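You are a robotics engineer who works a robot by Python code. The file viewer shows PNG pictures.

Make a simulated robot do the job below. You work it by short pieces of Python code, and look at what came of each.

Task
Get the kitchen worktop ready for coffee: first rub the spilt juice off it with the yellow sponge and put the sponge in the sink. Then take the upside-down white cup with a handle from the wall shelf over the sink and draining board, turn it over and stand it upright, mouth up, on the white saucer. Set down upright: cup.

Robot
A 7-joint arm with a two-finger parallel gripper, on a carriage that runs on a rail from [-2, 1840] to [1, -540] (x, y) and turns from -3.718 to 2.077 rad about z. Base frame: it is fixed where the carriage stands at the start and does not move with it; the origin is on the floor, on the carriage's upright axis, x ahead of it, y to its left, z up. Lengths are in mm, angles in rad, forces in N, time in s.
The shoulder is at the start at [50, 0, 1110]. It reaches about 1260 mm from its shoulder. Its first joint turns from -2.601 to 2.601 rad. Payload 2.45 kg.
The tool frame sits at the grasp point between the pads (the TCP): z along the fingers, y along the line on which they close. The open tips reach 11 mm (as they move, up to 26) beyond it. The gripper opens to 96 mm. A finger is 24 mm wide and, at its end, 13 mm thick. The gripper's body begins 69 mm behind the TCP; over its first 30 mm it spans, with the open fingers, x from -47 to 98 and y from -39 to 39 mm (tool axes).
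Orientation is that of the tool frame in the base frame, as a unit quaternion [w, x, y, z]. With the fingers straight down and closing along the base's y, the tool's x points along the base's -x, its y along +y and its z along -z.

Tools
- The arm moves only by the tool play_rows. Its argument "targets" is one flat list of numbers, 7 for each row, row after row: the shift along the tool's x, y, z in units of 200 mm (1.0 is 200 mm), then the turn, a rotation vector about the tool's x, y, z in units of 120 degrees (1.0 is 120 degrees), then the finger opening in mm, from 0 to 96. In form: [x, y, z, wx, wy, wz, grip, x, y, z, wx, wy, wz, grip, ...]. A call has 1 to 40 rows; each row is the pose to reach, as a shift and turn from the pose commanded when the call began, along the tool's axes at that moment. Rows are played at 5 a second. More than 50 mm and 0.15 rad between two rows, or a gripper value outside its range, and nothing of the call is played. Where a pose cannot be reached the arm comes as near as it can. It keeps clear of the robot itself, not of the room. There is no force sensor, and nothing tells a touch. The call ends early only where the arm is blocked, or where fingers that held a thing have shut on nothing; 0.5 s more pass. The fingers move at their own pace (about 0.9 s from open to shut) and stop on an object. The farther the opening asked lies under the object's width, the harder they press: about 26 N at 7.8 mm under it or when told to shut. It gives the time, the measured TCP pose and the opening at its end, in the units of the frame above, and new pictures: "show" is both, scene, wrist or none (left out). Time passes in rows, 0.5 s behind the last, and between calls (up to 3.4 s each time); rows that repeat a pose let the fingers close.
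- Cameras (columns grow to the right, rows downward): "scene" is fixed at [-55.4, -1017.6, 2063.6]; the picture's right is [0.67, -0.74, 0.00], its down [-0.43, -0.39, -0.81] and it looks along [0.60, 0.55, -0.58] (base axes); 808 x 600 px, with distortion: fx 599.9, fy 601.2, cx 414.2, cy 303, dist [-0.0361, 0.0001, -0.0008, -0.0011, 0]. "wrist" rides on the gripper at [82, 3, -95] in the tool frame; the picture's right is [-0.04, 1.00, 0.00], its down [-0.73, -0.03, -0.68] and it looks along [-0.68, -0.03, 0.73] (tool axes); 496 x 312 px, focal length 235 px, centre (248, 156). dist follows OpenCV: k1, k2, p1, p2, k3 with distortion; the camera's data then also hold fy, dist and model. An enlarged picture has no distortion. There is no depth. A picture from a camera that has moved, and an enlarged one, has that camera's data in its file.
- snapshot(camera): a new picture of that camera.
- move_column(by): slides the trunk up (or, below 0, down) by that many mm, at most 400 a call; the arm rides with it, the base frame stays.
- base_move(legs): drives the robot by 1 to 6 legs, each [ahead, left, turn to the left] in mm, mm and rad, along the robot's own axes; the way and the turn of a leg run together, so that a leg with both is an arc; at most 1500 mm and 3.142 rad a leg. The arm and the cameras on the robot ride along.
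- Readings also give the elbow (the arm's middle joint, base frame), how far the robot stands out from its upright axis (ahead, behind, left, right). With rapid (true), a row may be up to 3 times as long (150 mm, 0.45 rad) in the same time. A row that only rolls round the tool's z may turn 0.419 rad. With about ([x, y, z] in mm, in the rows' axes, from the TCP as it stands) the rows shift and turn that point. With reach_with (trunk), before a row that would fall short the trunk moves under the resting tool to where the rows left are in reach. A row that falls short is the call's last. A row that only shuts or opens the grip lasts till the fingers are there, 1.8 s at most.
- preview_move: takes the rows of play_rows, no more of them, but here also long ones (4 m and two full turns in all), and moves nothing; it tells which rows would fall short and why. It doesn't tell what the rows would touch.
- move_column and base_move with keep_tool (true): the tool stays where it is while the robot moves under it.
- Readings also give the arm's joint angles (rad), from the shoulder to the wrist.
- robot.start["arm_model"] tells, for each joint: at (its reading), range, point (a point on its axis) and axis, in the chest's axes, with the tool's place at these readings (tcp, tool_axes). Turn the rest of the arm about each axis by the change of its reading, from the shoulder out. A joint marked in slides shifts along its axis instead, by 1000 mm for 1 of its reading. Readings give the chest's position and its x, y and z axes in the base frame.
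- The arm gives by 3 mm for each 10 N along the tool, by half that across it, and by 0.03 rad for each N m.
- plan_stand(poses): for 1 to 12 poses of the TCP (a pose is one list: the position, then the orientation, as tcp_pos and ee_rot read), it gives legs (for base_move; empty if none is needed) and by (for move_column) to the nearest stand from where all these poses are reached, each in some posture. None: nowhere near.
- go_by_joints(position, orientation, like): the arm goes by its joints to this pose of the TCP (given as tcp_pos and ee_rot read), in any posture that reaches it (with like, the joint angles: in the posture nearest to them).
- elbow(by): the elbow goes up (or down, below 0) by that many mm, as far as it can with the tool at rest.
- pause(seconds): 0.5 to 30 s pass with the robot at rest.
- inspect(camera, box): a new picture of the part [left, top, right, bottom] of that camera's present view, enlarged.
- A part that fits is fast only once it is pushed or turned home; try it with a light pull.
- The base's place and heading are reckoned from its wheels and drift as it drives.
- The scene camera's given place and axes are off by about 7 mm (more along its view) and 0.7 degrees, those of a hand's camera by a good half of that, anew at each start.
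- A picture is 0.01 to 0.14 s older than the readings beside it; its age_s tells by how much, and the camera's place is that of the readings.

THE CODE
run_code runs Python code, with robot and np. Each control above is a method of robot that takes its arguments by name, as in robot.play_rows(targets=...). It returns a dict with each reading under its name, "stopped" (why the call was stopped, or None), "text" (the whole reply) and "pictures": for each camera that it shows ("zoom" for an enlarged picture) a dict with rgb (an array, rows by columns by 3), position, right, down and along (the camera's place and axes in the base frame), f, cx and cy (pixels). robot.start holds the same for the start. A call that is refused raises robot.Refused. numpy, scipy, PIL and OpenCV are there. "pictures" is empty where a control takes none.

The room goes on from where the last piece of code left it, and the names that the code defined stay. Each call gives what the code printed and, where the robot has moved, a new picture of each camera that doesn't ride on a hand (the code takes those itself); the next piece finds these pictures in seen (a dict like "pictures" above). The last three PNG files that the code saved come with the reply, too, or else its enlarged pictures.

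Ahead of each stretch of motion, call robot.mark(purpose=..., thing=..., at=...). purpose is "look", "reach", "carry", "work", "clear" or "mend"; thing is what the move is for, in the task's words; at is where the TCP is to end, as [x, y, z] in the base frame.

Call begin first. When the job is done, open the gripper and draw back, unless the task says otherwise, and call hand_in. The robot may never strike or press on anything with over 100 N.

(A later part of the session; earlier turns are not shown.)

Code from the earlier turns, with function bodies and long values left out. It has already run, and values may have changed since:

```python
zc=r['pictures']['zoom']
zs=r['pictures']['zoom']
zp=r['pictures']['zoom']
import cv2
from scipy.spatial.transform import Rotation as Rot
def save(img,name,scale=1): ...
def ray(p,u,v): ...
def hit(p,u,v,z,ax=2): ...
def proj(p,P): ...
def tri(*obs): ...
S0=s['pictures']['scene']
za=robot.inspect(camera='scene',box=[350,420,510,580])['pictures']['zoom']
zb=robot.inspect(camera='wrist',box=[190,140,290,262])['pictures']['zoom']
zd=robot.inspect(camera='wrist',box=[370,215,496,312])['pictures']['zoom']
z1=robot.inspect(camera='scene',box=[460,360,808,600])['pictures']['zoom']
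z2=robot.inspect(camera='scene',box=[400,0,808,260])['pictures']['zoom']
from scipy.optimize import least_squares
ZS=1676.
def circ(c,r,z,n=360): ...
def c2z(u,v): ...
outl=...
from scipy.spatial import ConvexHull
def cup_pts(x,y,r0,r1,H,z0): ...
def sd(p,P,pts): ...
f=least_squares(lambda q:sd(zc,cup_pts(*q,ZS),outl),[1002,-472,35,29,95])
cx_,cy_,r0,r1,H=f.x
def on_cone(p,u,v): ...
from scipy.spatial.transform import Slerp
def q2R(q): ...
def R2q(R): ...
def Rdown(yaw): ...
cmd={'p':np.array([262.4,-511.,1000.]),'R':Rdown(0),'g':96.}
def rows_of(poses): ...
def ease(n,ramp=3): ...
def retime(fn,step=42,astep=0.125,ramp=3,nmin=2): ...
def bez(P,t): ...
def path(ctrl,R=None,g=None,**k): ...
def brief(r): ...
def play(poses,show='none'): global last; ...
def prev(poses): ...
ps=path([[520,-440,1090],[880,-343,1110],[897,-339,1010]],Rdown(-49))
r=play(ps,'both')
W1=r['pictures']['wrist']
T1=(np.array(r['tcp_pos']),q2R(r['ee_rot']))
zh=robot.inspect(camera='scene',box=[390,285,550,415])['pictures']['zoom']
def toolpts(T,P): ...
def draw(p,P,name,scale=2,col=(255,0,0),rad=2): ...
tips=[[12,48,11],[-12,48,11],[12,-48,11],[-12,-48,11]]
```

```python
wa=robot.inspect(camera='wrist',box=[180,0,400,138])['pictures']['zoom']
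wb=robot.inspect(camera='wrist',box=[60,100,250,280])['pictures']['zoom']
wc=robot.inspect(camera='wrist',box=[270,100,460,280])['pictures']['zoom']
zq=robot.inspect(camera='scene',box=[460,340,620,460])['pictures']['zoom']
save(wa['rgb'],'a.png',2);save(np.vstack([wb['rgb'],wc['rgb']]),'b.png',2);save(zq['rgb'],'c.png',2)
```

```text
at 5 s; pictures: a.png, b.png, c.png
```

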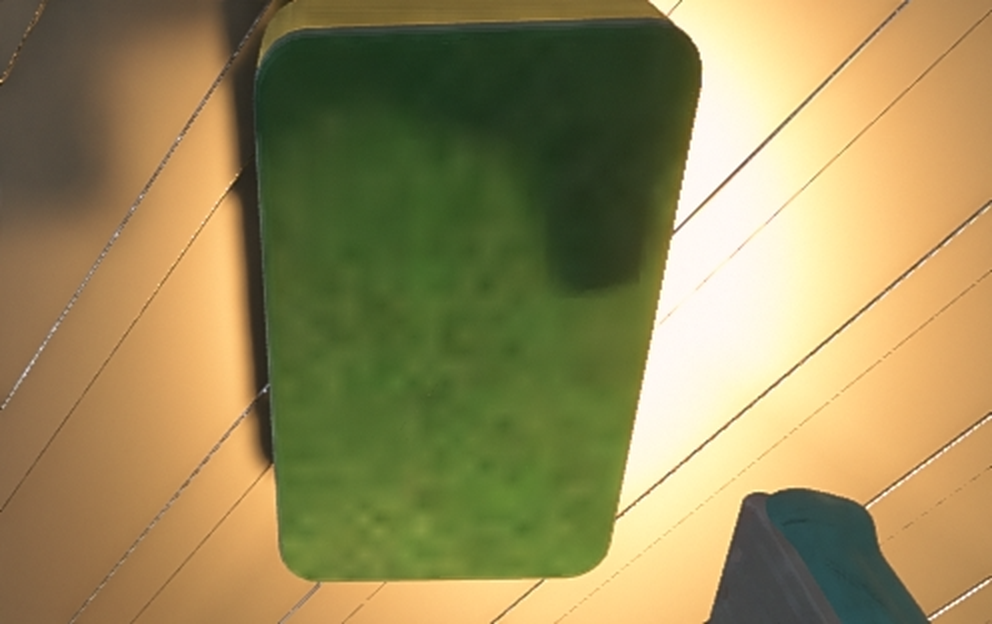

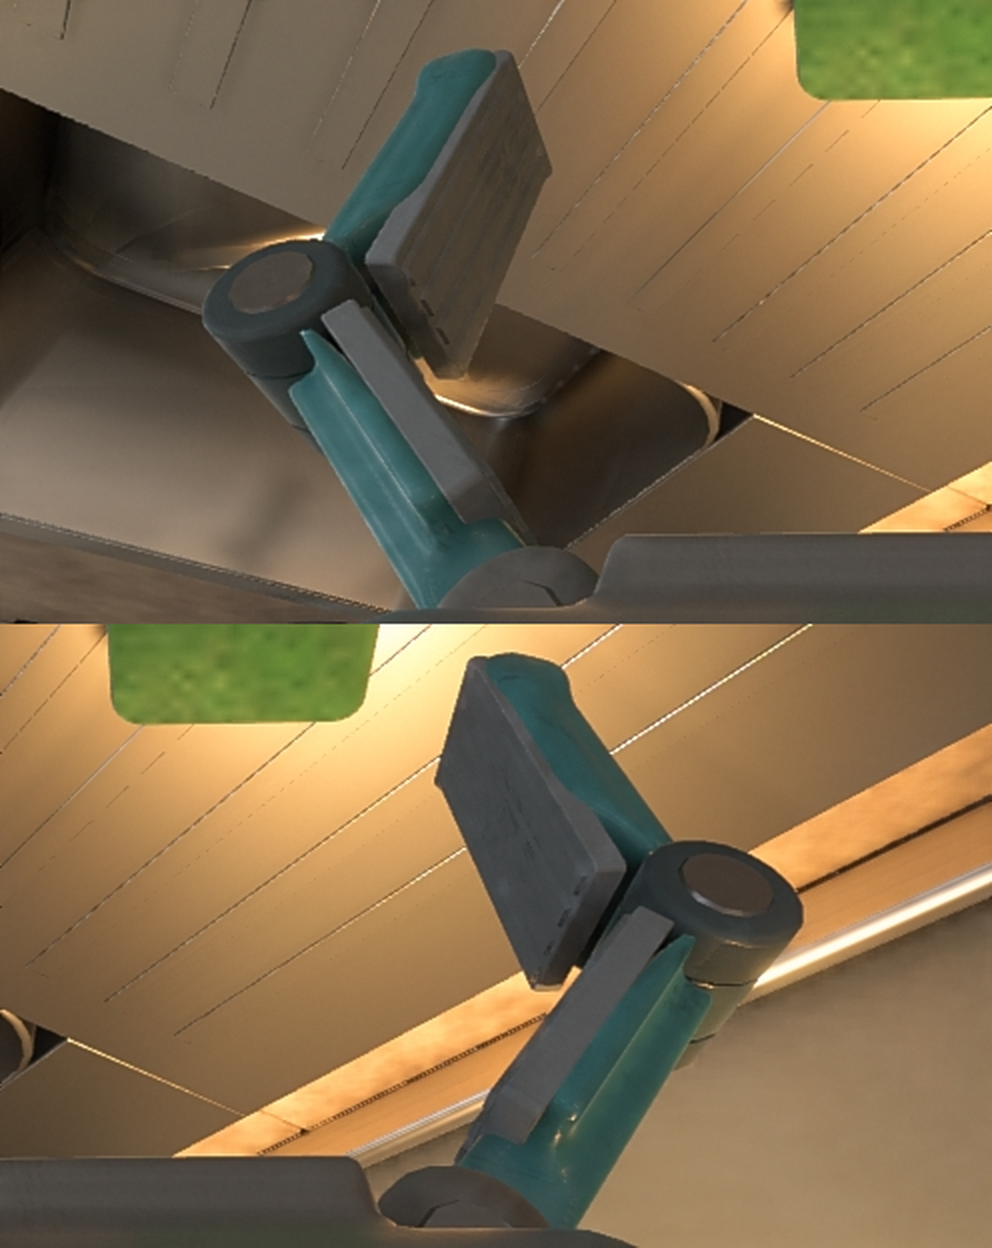

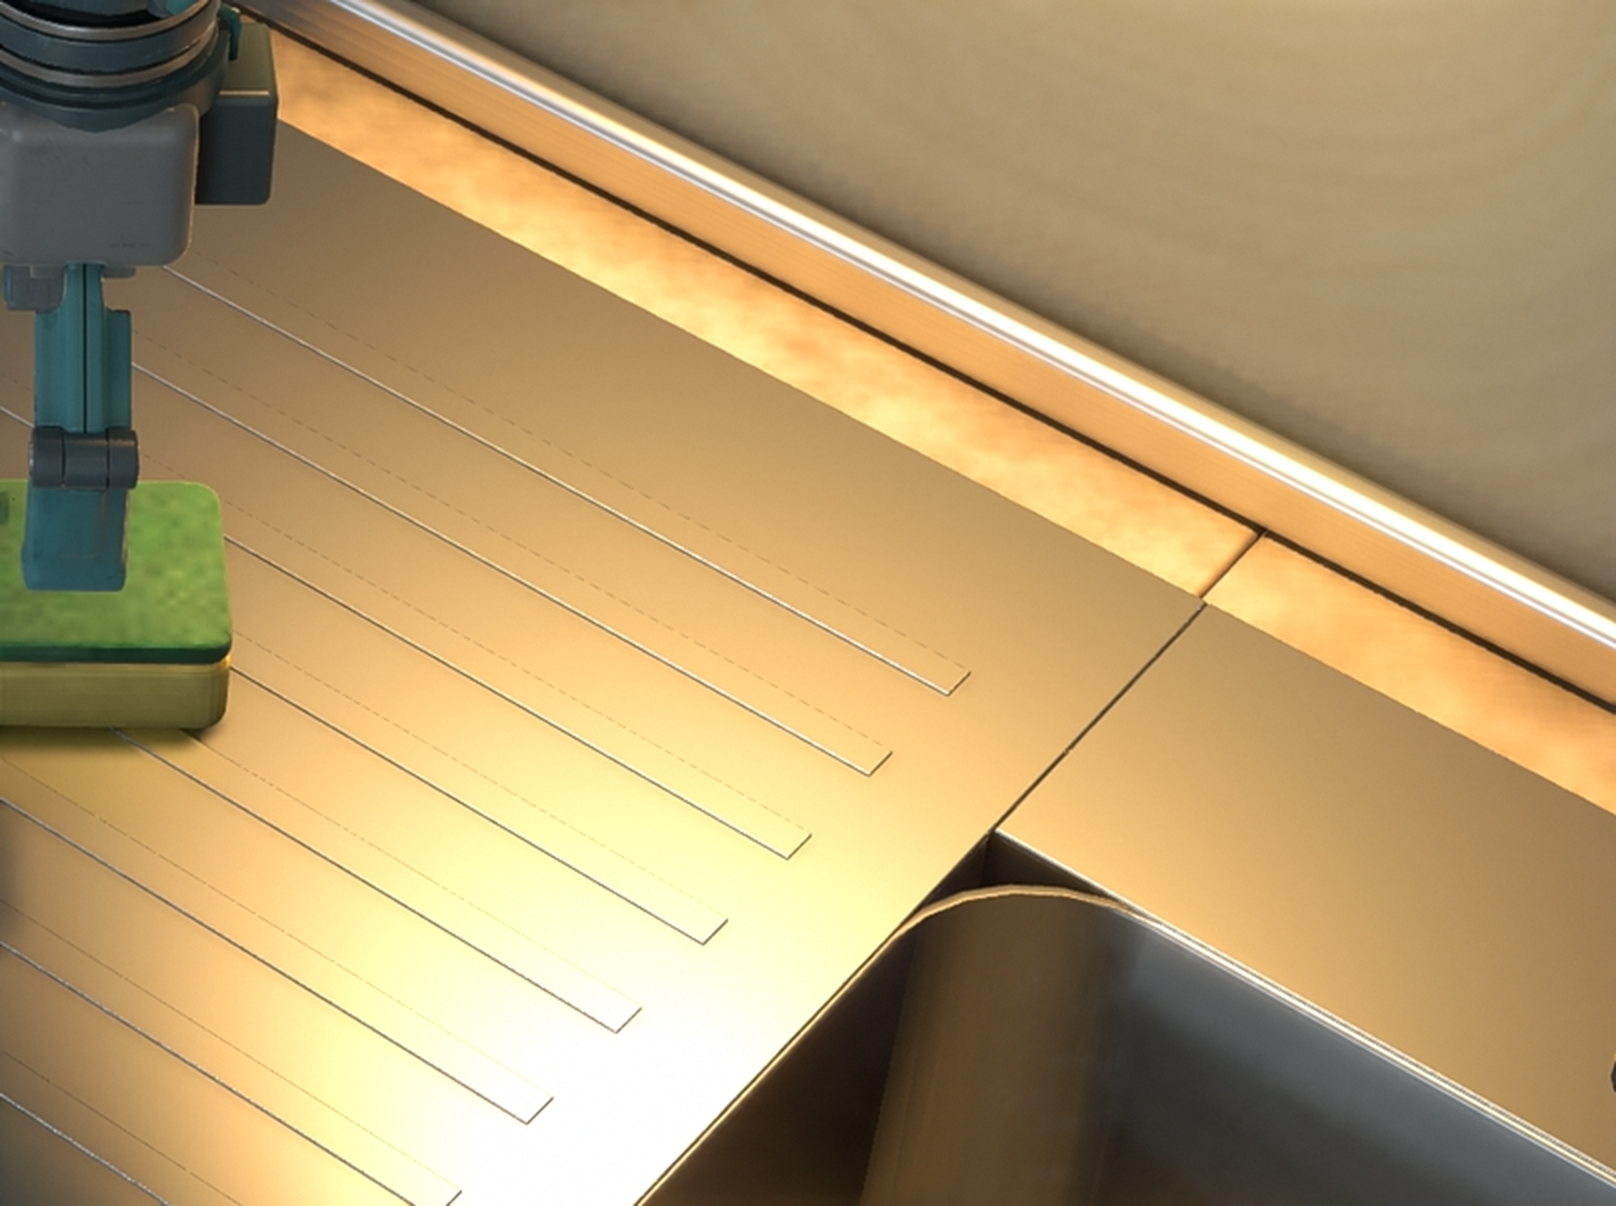

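```python
def corr(p,d):
    A=np.array([p['right'],p['down'],p['along']],float).T
    B=A@Rot.from_rotvec(np.radians(d[:3])).as_matrix()
    q=dict(p);q['right'],q['down'],q['along']=B.T;q['position']=np.array(p['position'])+A@d[3:6];return q
def is_scene(p): return abs(p['position'][2]-2063.6)<.2 and abs(p['position'][0]+55.4)<.2
h2=lambda p,u,v,k=2:(p,u/k,v/k)
PT={ # name:(level, obs)
'R1m':('rib',[h2(zq,948,694),h2(wb,862,410)]),'R2m':('rib',[h2(zq,869,774),h2(wb,792,376)]),
'R3m':('rib',[h2(zq,787,857),h2(wb,716,340)]),'R5m':('rib',[h2(zq,617,1031),h2(wb,533,257)]),
'R7b':('rib',[(za,718,112),h2(wb,343,168)]),'R8b':('rib',[(za,685,147),h2(wb,212,107)]),'R9b':('rib',[(za,649,183),h2(wb,63,38)]),
'R1p':('rib',[(zp,434,31),h2(W1,1409,250,3)]),'R2p':('rib',[(zp,373,79),h2(W1,1354,163,3)]),'R3p':('rib',[(zp,310,129),h2(W1,1287,62,3)]),
'sinkc':('rib',[h2(zq,994,830),h2(wb,753,415)]),'bseam':('rib',[h2(zq,1205,602),h2(wb,932,490)]),
'wseam':('top',[h2(zq,1264,533),h2(wc,303,507)]),'fseam':('top',[(za,482,429),(zb,234,268)]),
'fseam2':(None,[(za,480,462),(zb,236,226)]),'bcorner':('rib',[(za,156,57),(zd,246,154)]),
's1':('sp',[(zp,271,212),h2(wa,711,21)]),'s2':('sp',[(zp,526,216),h2(wa,603.6,578)]),'s3':('sp',[(zp,536,338),h2(wa,280.5,580)]),'s4':('sp',[(zp,271,334),h2(wa,252.5,32)]),
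}
KN=[(toolpts(T1,[0,-61,11]),h2(zh,778.5,1057),1.5),(toolpts(T1,[12,48,11]),h2(zh,718,797),1.2),
 (toolpts(T1,[12,-48,11]),h2(wb,511,52),1),(toolpts(T1,[-12,-48,11]),h2(wb,552,172),1),(toolpts(T1,[12,48,11]),h2(wc,470,33),1),(toolpts(T1,[-12,48,11]),h2(wc,434,157),1)]
LN=[(toolpts(T1,[0,0,-216.6]),np.array([-np.sin(.38),-np.cos(.38),0]),h2(zh,902,343))]
YL=[([(z2,0,200),(z2,808,402)],1676),([(za,0,62),(za,712,598)],895),([(S0,89/2,450/2),(za,712,598)],895)]
def bundle():
    global CAL,LV,XY
    names=list(PT);lv=sorted({PT[n][0] for n in names if PT[n][0]})
    X0=[tri(*PT[n][1])[0] for n in names]
    l0=[np.mean([X[2] for n,X in zip(names,X0) if PT[n][0]==l]) for l in lv]
    def res(q):
        C=lambda p:corr(p,q[:6] if is_scene(p) else q[6:12])
        out=list(q[:3]/.5)+list(q[3:6]/np.array([5,5,8]))+list(q[6:9]/.3)+list(q[9:12]/3)+[q[12]/.2]
        def e(X,ob,sig):
            p=C(ob[0]);o,d=ray(p,ob[1],ob[2]);v=X-o;w=v-d*(v@d)
            if sig is None: sig=0.7 if is_scene(ob[0]) else 0.4+0.003*np.linalg.norm(v)
            return list(w/sig)
        for i,n in enumerate(names):
            X=q[13+len(lv)+3*i:][:3]
            for ob in PT[n][1]: out+=e(X,ob,None)
            if PT[n][0]: out.append((X[2]-q[13+lv.index(PT[n][0])])/.5)
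        out.append((q[13+lv.index('rib')]-q[13+lv.index('top')]-2.5)/1)
        for X,ob,sg in KN: out+=e(X,ob,sg)
        for X,a,ob in LN:
            o,d=ray(C(ob[0]),ob[1],ob[2]);n=np.cross(a,d);out.append((X-o)@n/np.linalg.norm(n)/1.)
        for (a,b),z in YL:
            A=hit(C(a[0]),a[1],a[2],z);B=hit(C(b[0]),b[1],b[2],z);out.append((np.degrees((A[0]-B[0])/(A[1]-B[1]))-q[12])/.12)
        return np.array(out)
    f=least_squares(res,np.r_[np.zeros(13),l0,np.ravel(X0)])
    sg=np.sqrt(np.diag(np.linalg.inv(f.jac.T@f.jac)))
    CAL=f.x[:13];LV=dict(zip(lv,f.x[13:]));XY=dict(zip(names,f.x[13+len(lv):].reshape(-1,3)))
    print('cost',f.cost,len(f.fun),'max',np.abs(f.fun).max());print(CAL);print(LV,sg[13:13+len(lv)]);return f
def C(p): return corr(p,CAL[:6] if is_scene(p) else CAL[6:12])
f=bundle()
for n in XY: print(n,XY[n])
print(f.fun[-22:])
```

```text
cost 548.1381125914158 175 max 12.937140194930961
[  1.037   0.92    0.306 -26.402  11.061   9.819  -1.167   0.511  -0.976  -1.891   0.637   7.242   0.364]
{'rib': np.float64(908.1025697216535), 'sp': np.float64(937.3031630412448), 'top': np.float64(904.1100353864043)} [1.257 1.197 1.529]
R1m [1057.977 -516.718  907.549]
R2m [1018.189 -516.181  907.452]
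R3m [ 978.484 -515.596  907.334]
R5m [ 898.939 -515.295  907.229]
R7b [ 856.403 -517.452  909.482]
R8b [ 817.548 -517.154  909.441]
R9b [ 778.57  -516.004  909.343]
R1p [1057.027 -231.398  908.182]
R2p [1017.255 -231.379  908.261]
R3p [ 977.443 -231.62   908.344]
sinkc [1022.469 -551.361  907.424]
bseam [1135.481 -551.514  907.598]
wseam [1175.388 -549.025  903.719]
fseam [ 575.323 -544.173  904.128]
fseam2 [ 574.709 -544.672  873.362]
bcorner [ 651.539 -199.282  908.068]
s1 [ 905.536 -269.429  937.604]
s2 [ 966.847 -339.688  937.34 ]
s3 [ 918.435 -379.608  937.096]
s4 [ 857.89  -308.71   937.173]
[ 0.747 -3.317 -1.318  0.516 -2.436 -1.141 -2.071  0.79  -0.8   -1.876  0.425 -0.857  0.484  1.968 -0.001  0.462  1.446 -0.1    4.17   0.286  0.309
  0.498]
at 5 s; pictures: none, as the robot has not moved
```

```python
bad={n:PT.pop(n) for n in ('R7b','R8b','R9b')}
f=bundle()
for n,(l,obs) in {**PT,**bad}.items(): print(n,[hit(C(o[0]),o[1],o[2],LV.get(l,870)) for o in obs])
print(f.fun[-22:])
```

```text
cost 5.524776712762048 154 max 1.1513808699750565
[ 0.543  0.199  0.402 -3.392 -1.122  3.468 -0.096 -0.201 -0.345 -0.226  1.934  2.874 -0.072]
{'rib': np.float64(899.6297626527327), 'sp': np.float64(931.1096651149387), 'top': np.float64(896.885597650349)} [1.495 1.247 1.717]
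R1m [array([1062.317, -519.009,  899.63 ]), array([1062.169, -519.074,  899.63 ])]
R2m [array([1022.383, -518.756,  899.63 ]), array([1021.533, -518.153,  899.63 ])]
R3m [array([ 982.19 , -518.493,  899.63 ]), array([ 981.908, -517.759,  899.63 ])]
R5m [array([ 902.123, -518.331,  899.63 ]), array([ 901.305, -518.811,  899.63 ])]
R1p [array([1062.23, -229.08,  899.63]), array([1064.412, -228.8  ,  899.63 ])]
R2p [array([1022.769, -228.688,  899.63 ]), array([1023.634, -228.505,  899.63 ])]
R3p [array([ 982.918, -228.451,  899.63 ]), array([ 983.183, -228.718,  899.63 ])]
sinkc [array([1026.655, -554.183,  899.63 ]), array([1026.34 , -553.912,  899.63 ])]
bseam [array([1140.084, -553.564,  899.63 ]), array([1138.493, -552.621,  899.63 ])]
wseam [array([1178.419, -551.265,  896.886]), array([1179.048, -550.282,  896.886])]
fseam [array([ 580.986, -548.339,  896.886]), array([ 581.32 , -548.246,  896.886])]
fseam2 [array([ 577.707, -550.548,  870.   ]), array([ 572.18 , -547.417,  870.   ])]
bcorner [array([ 655.63 , -198.337,  899.63 ]), array([ 658.634, -196.038,  899.63 ])]
s1 [array([ 909.042, -267.708,  931.11 ]), array([ 908.666, -267.869,  931.11 ])]
s2 [array([ 970.54 , -340.506,  931.11 ]), array([ 970.464, -340.168,  931.11 ])]
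s3 [array([ 921.142, -381.462,  931.11 ]), array([ 920.508, -381.244,  931.11 ])]
s4 [array([ 859.147, -308.341,  931.11 ]), array([ 859.678, -308.796,  931.11 ])]
R7b [array([ 872.621, -517.672,  899.63 ]), array([ 832.558, -518.405,  899.63 ])]
R8b [array([ 832.944, -518.193,  899.63 ]), array([ 792.413, -518.324,  899.63 ])]
R9b [array([ 792.572, -517.708,  899.63 ]), array([ 752.407, -518.396,  899.63 ])]
[-0.328 -0.524 -0.594 -0.14   0.438  0.165  0.298 -0.071  0.071  0.313  0.053  0.011 -0.065 -0.208 -0.01   0.035 -0.079  0.06   0.07   0.277 -0.341
 -0.153]
at 5 s; pictures: none, as the robot has not moved
```

```python
PT['R8b']=('rib',[(za,685,147),h2(wb,343,168)]);PT['R9b']=('rib',[(za,649,183),h2(wb,212,107)])
f=bundle()
robot.mark(purpose='reach',thing='yellow sponge',at=[914.8,-324.5,929])
ps=path([[914.8,-324.5,990],[914.8,-324.5,965],[914.8,-324.5,929]],Rdown(-49.6),step=26,ramp=2)
ps+=[(ps[-1][0],ps[-1][1],52)]
r=play(ps,'both');W2=r['pictures']['wrist'];T2=(np.array(r['tcp_pos']),q2R(r['ee_rot']))
save(W2['rgb'],'w1.png',3)
zh2=robot.inspect(camera='scene',box=[390,295,550,425])['pictures']['zoom'];save(zh2['rgb'],'h.png',2)
```

```text
cost 5.5661096279419535 168 max 1.1173384921393277
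[ 0.549  0.2    0.397 -3.442 -0.974  3.512 -0.112 -0.201 -0.335 -0.233  1.896  2.883 -0.074]
{'rib': np.float64(899.7764366722188), 'sp': np.float64(931.1548368151155), 'top': np.float64(897.0241847588711)} [1.336 1.228 1.595]
stopped None
time_s 6.9
tcp_pos [913.4, -324.6, 931.7]
ee_rot [-0.001, 0.419, 0.908, -0.002]
opening 53.9
joint angles [0.358, 1.611, 0.237, 0.227, -0.002, -1.616, 0.504]
chest position [-0.6, -0.1, 1110.7]
robot x, y, heading [-1.0, 1.7, 0.0]
err [-1.4 -0.1  2.7] [-0.16   0.2    0.058]
at 7 s; pictures: scene, w1.png, h.png
```

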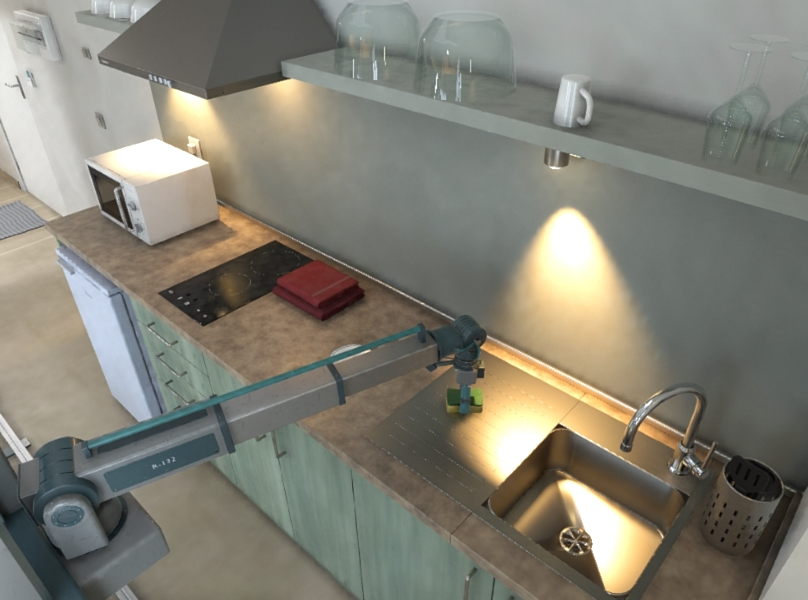

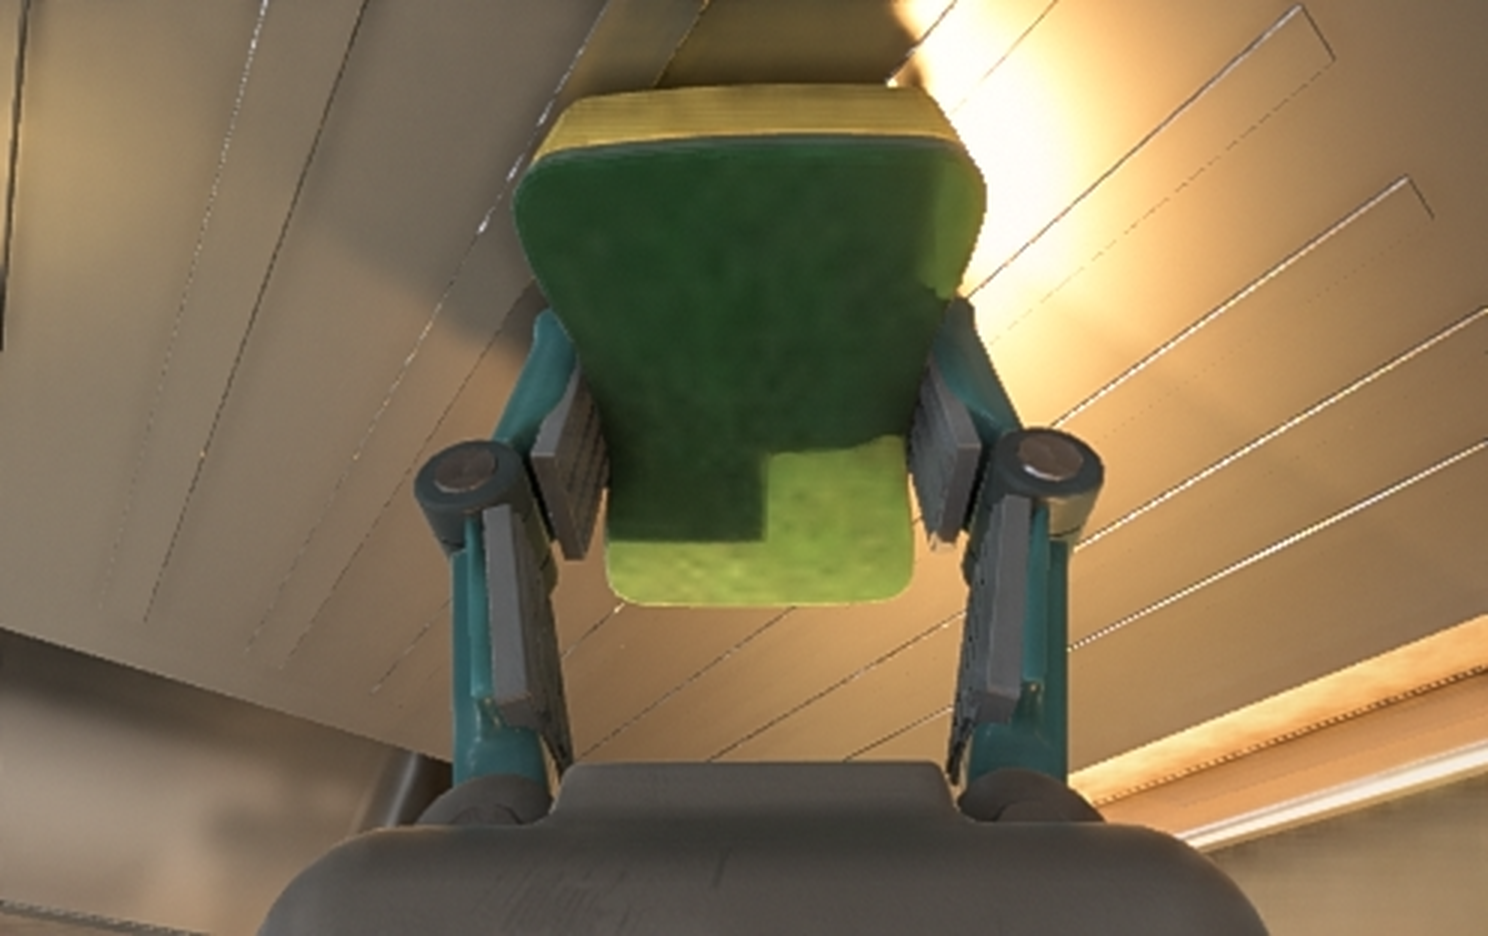

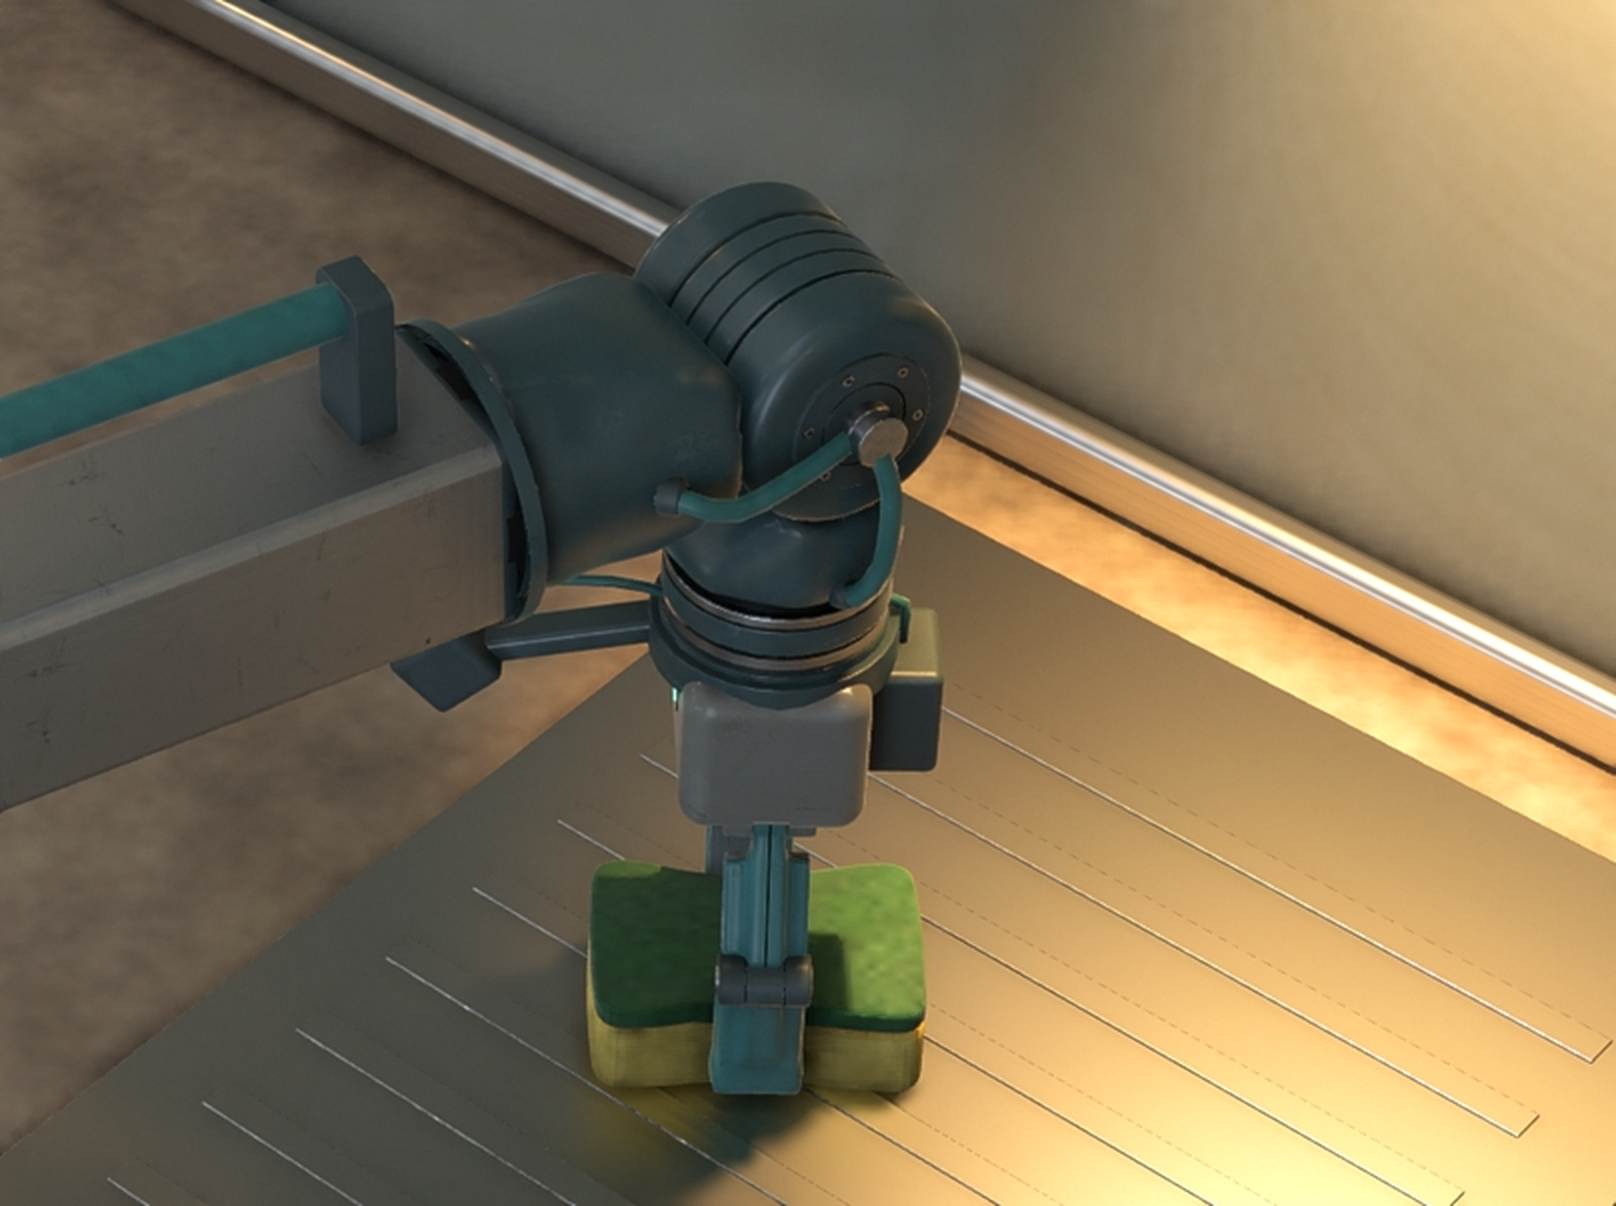

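```python
ZT=897.
spill=np.array([hit(C(zs),u,v,ZT) for u,v in [(124,325),(140,303),(160,286),(185,279),(210,277),(232,283),(250,297),(285,304),(300,320),(295,355),(270,373),(210,379),(160,383),(140,368)]])
print(spill[:,:2].T, spill.mean(0))
rim=[(372,243),(641,228),(520,147),(490,323),(400,189),(600,166),(610,285),(400,296),(450,160),(560,313)]
def fitc(P):
    f=least_squares(lambda q:np.hypot(P[:,0]-q[0],P[:,1]-q[1])-q[2],[*P.mean(0)[:2],60]);return f.x,np.abs(f.fun).max()
for z in (910,915,920): print(z,fitc(np.array([hit(C(zs),u,v,z) for u,v in rim])))
print('edge',hit(C(zs),0,457,ZT),hit(C(zs),192,601,ZT))
def intool(p,T):
    q=dict(p);Ri=T[1].inv()
    q['position']=Ri.apply(np.array(p['position'])-T[0])
    for k in ('right','down','along'): q[k]=Ri.apply(p[k])
    return q
zt=intool(C(zh2),T2)
print('tip',hit(zt,756/2,1094/2,-40,1))
for y in (-8,-12,-16,-20): print(y,'cam',hit(zt,442/2,712/2,y,1),hit(zt,391/2,668/2,y,1),hit(zt,500/2,680/2,y,1),'box',hit(zt,938/2,770/2,y,1),hit(zt,943/2,676/2,y,1))
print('body',hit(zt,680/2,815/2,-39,1),hit(zt,865/2,815/2,-39,1),hit(zt,770/2,825/2,-39,1))
wt=intool(C(W2),T2)
for u,v in [(508,505),(528,692),(560,700),(1000,497),(985,688),(552,455),(958,447)]: print(hit(wt,u/3,v/3,12,0))
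```

```text
[[677.76  693.051 707.507 718.969 728.072 732.342 731.451 739.401 736.562 718.464 702.248 680.621 663.105 663.462]
 [137.278 144.163 146.75  141.65  133.608 122.032 107.404  90.653  76.262  58.884  58.1    76.223  91.821 107.226]] [706.644 106.575 897.   ]
910 (array([837.972,  36.806,  66.524]), np.float64(0.7116000039714407))
915 (array([834.097,  32.253,  66.235]), np.float64(0.7085124218921237))
920 (array([830.222,  27.699,  65.946]), np.float64(0.7054248412211166))
edge [581.999 107.747 897.   ] [582.475 -30.127 897.   ]
tip [  0.227 -40.     22.588]
-8 cam [ 91.812  -8.    -92.829] [ 106.231   -8.    -108.802] [  75.766   -8.    -104.883] box [-48.276  -8.    -73.48 ] [ -47.476   -8.    -108.295]
-12 cam [ 91.856 -12.    -96.327] [ 106.227  -12.    -112.246] [  75.865  -12.    -108.341] box [-47.756 -12.    -77.044] [ -46.959  -12.    -111.741]
-16 cam [ 91.901 -16.    -99.826] [ 106.223  -16.    -115.691] [  75.964  -16.    -111.798] box [-47.237 -16.    -80.608] [ -46.442  -16.    -115.187]
-20 cam [  91.946  -20.    -103.324] [ 106.219  -20.    -119.135] [  76.064  -20.    -115.256] box [-46.717 -20.    -84.172] [ -45.925  -20.    -118.633]
body [ 25.876 -39.    -83.382] [-25.173 -39.    -84.238] [  0.859 -39.    -80.094]
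[ 12.    -30.935 -27.396]
[ 12.    -21.807 -55.021]
[ 12.    -18.231 -55.988]
[ 12.     34.241 -27.975]
[ 12.     25.609 -55.342]
[ 12.    -27.041 -17.461]
[ 12.     30.975 -17.894]
at 7 s; pictures: none, as the robot has not moved
```

```python
U=np.array([np.cos(np.radians(-28)),np.sin(np.radians(-28)),0]);V=np.array([-U[1],U[0],0]);SC=np.array([704,102,926.])
P0=SC-62*V
robot.mark(purpose='carry',thing='yellow sponge',at=list(P0))
ps=path([[914.8,-324.5,1010],[900,-300,1030],P0+[15,-25,100],P0+[0,0,80],P0+[0,0,8]],Rdown(-28),g=44,step=45)
ps+=[(P0,Rdown(-28),44)]
r=play(ps,'both');W3=r['pictures']['wrist'];T3=(np.array(r['tcp_pos']),q2R(r['ee_rot']))
save(W3['rgb'],'w1.png',3)
zh3=robot.inspect(camera='scene',box=[220,280,390,420])['pictures']['zoom'];save(zh3['rgb'],'h.png',2)
```

```text
stopped None
time_s 11.1
tcp_pos [675.4, 46.8, 928.5]
ee_rot [0.002, 0.241, 0.971, 0.0]
opening 46.9
joint angles [-0.075, 1.625, 0.087, 0.079, 0.0, -1.621, 0.562]
chest position [-0.8, -0.1, 1110.6]
robot x, y, heading [-1.0, 1.7, 0.0]
err [ 0.507 -0.457  2.5  ] [-0.055 -0.222  0.122]
at 11 s; pictures: scene, w1.png, h.png
```

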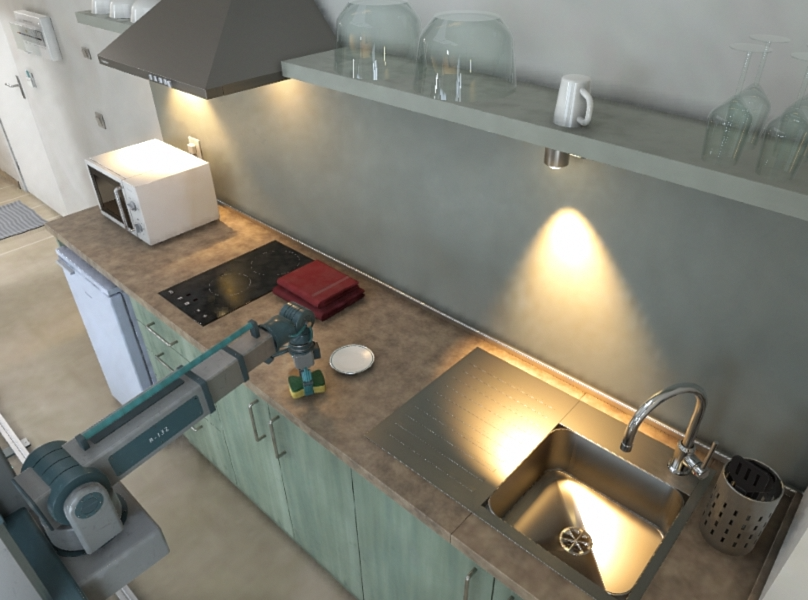

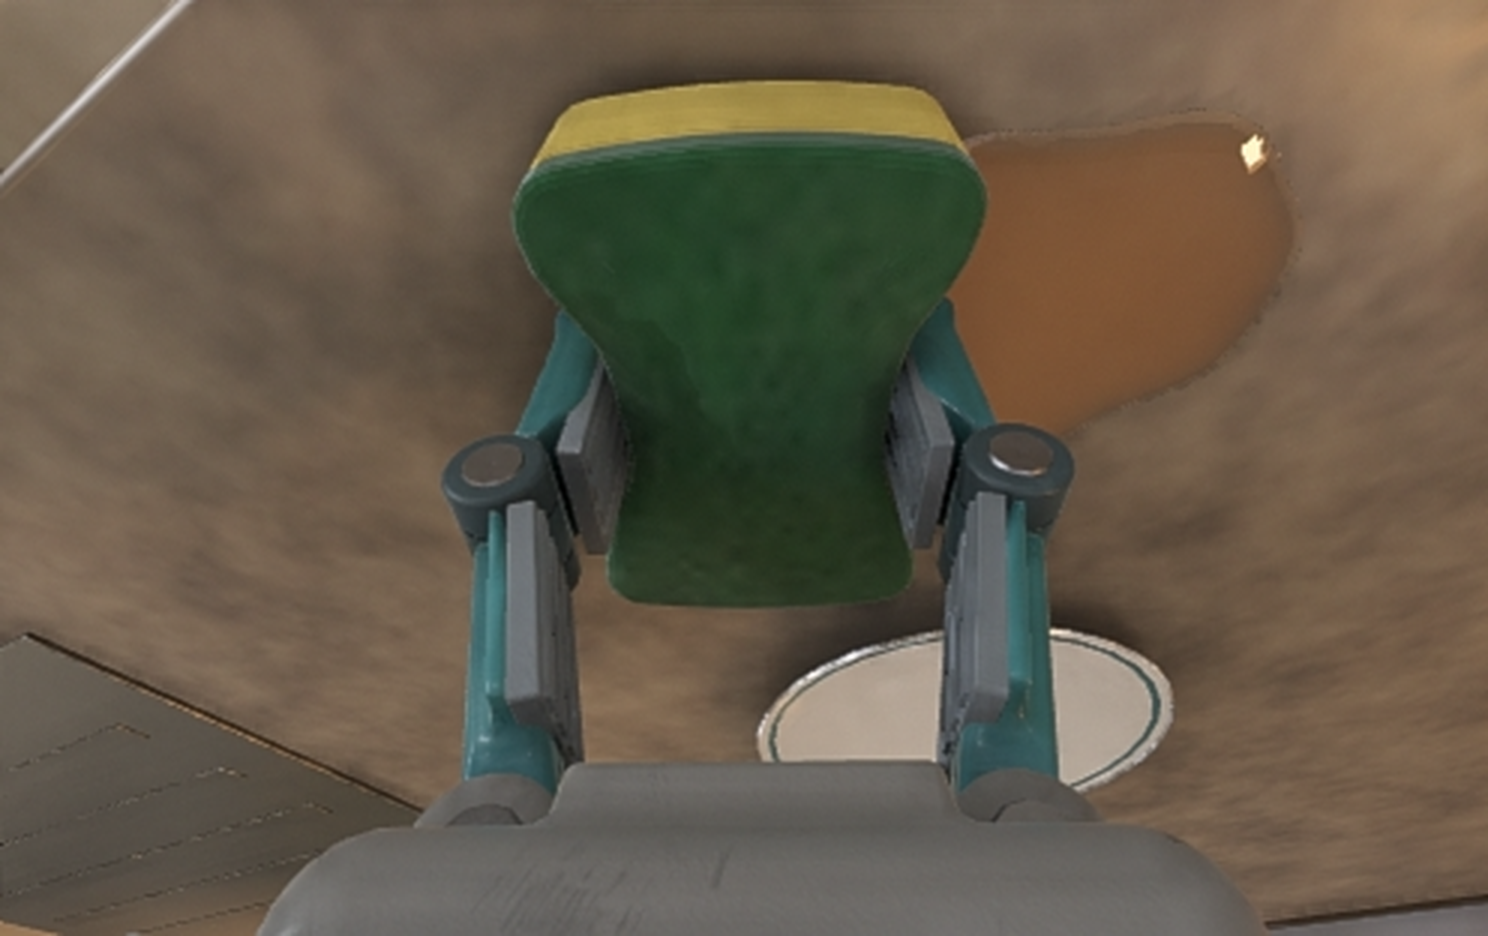

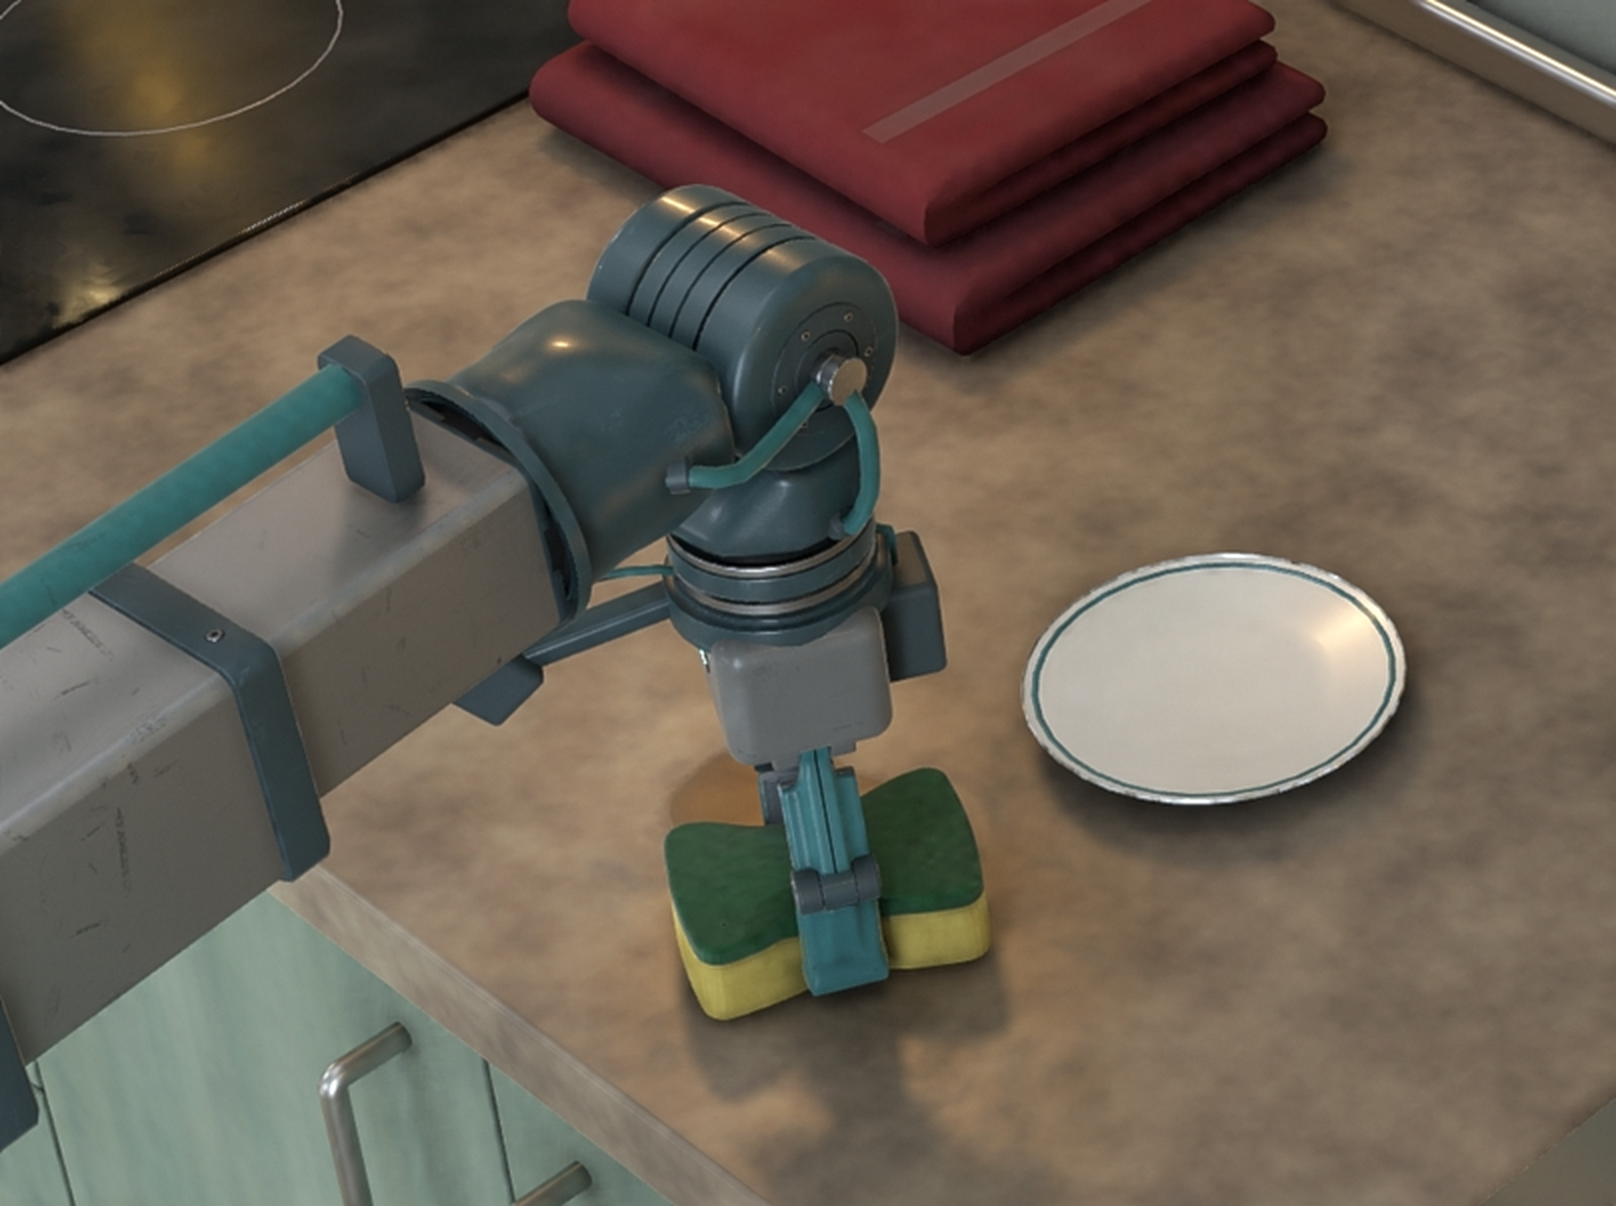

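```python
robot.mark(purpose='work',thing='spilt juice',at=list(P0))
ps=[]
n=16
for i in range(1,2*n+1):
    a=2*np.pi*i/n
    ps.append((SC+V*(-6-56*np.cos(a))+U*(6*np.sin(a)),Rdown(-28),44))
r=play(ps,'both');W4=r['pictures']['wrist'];T4=(np.array(r['tcp_pos']),q2R(r['ee_rot']))
save(W4['rgb'],'w1.png',3)
zh4=robot.inspect(camera='scene',box=[220,280,390,420])['pictures']['zoom'];save(zh4['rgb'],'h.png',1)
```

```text
stopped None
time_s 17.9
tcp_pos [673.7, 49.0, 927.6]
ee_rot [0.002, 0.24, 0.971, 0.003]
opening 46.3
joint angles [-0.075, 1.625, 0.087, 0.079, 0.003, -1.62, 0.562]
chest position [-0.7, -0.0, 1110.6]
robot x, y, heading [-1.0, 1.7, 0.0]
err [-1.193  1.743  1.6  ] [ 0.278 -0.305  0.233]
at 18 s; pictures: scene, w1.png, h.png
```

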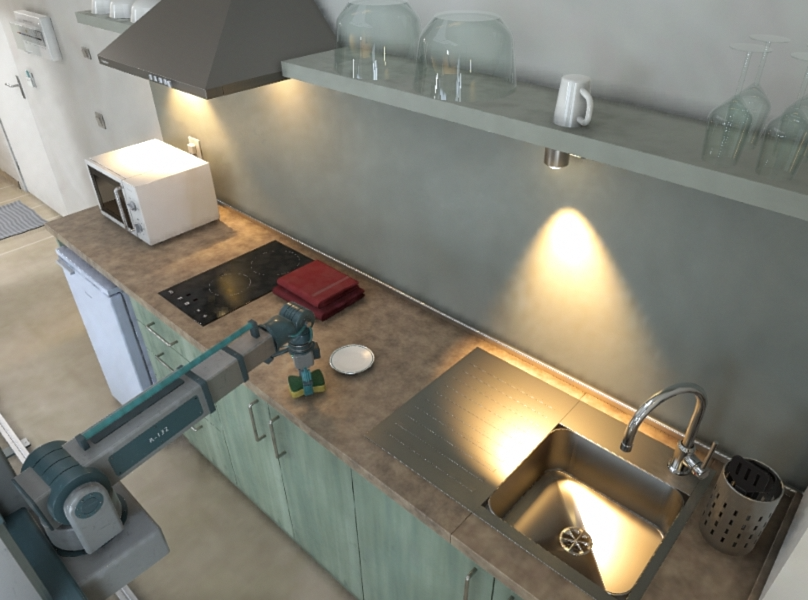

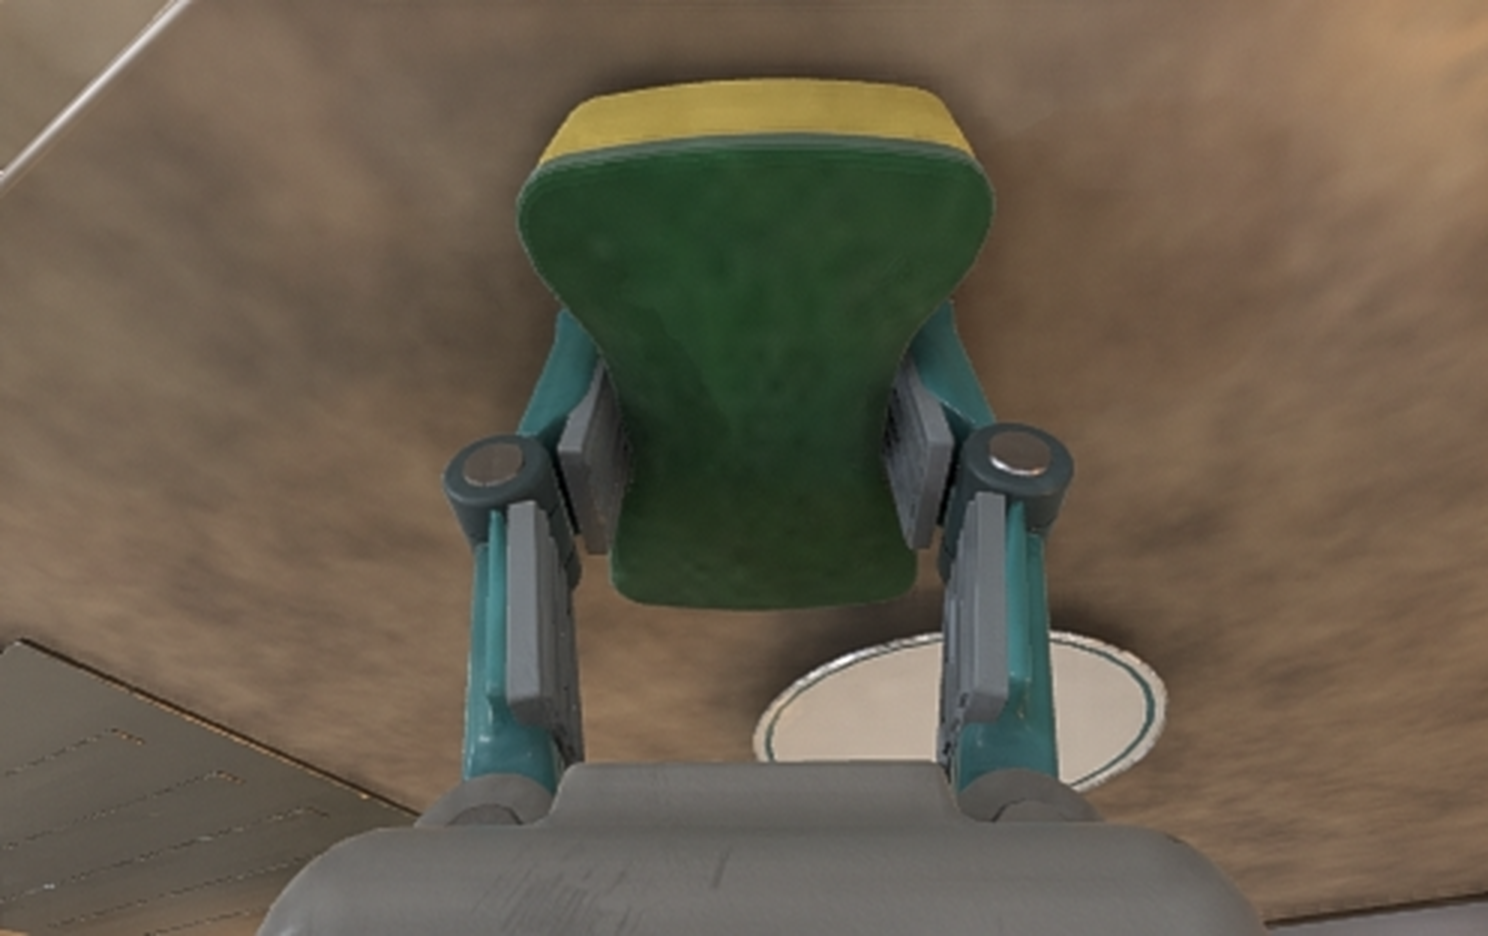

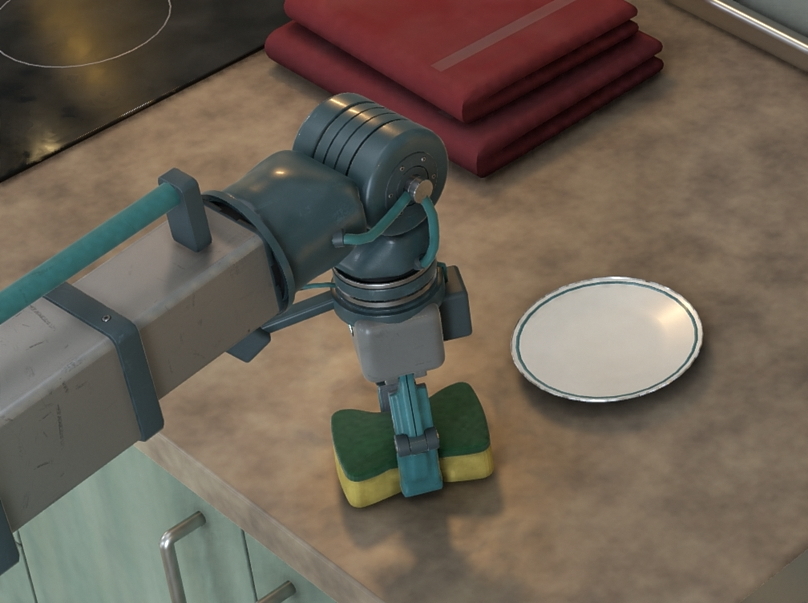

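```python
def chroma(p,lo=None,hi=None,sig=2):
    a=cv2.GaussianBlur(p['rgb'].astype(np.float32),(0,0),sig)+1
    c=np.log(a[...,0]/a[...,1]);m=np.median(c)
    return cv2.applyColorMap(np.clip((c-m+.1)/.25*255,0,255).astype(np.uint8),cv2.COLORMAP_TURBO)[...,::-1]
save(np.vstack([chroma(W3),chroma(W4)]),'a.png',2)
zw=robot.inspect(camera='wrist',box=[270,0,496,170])['pictures']['zoom']
save(np.vstack([zw['rgb'],chroma(zw)]),'b.png',2)
```

```text
at 18 s; pictures: a.png, b.png
```

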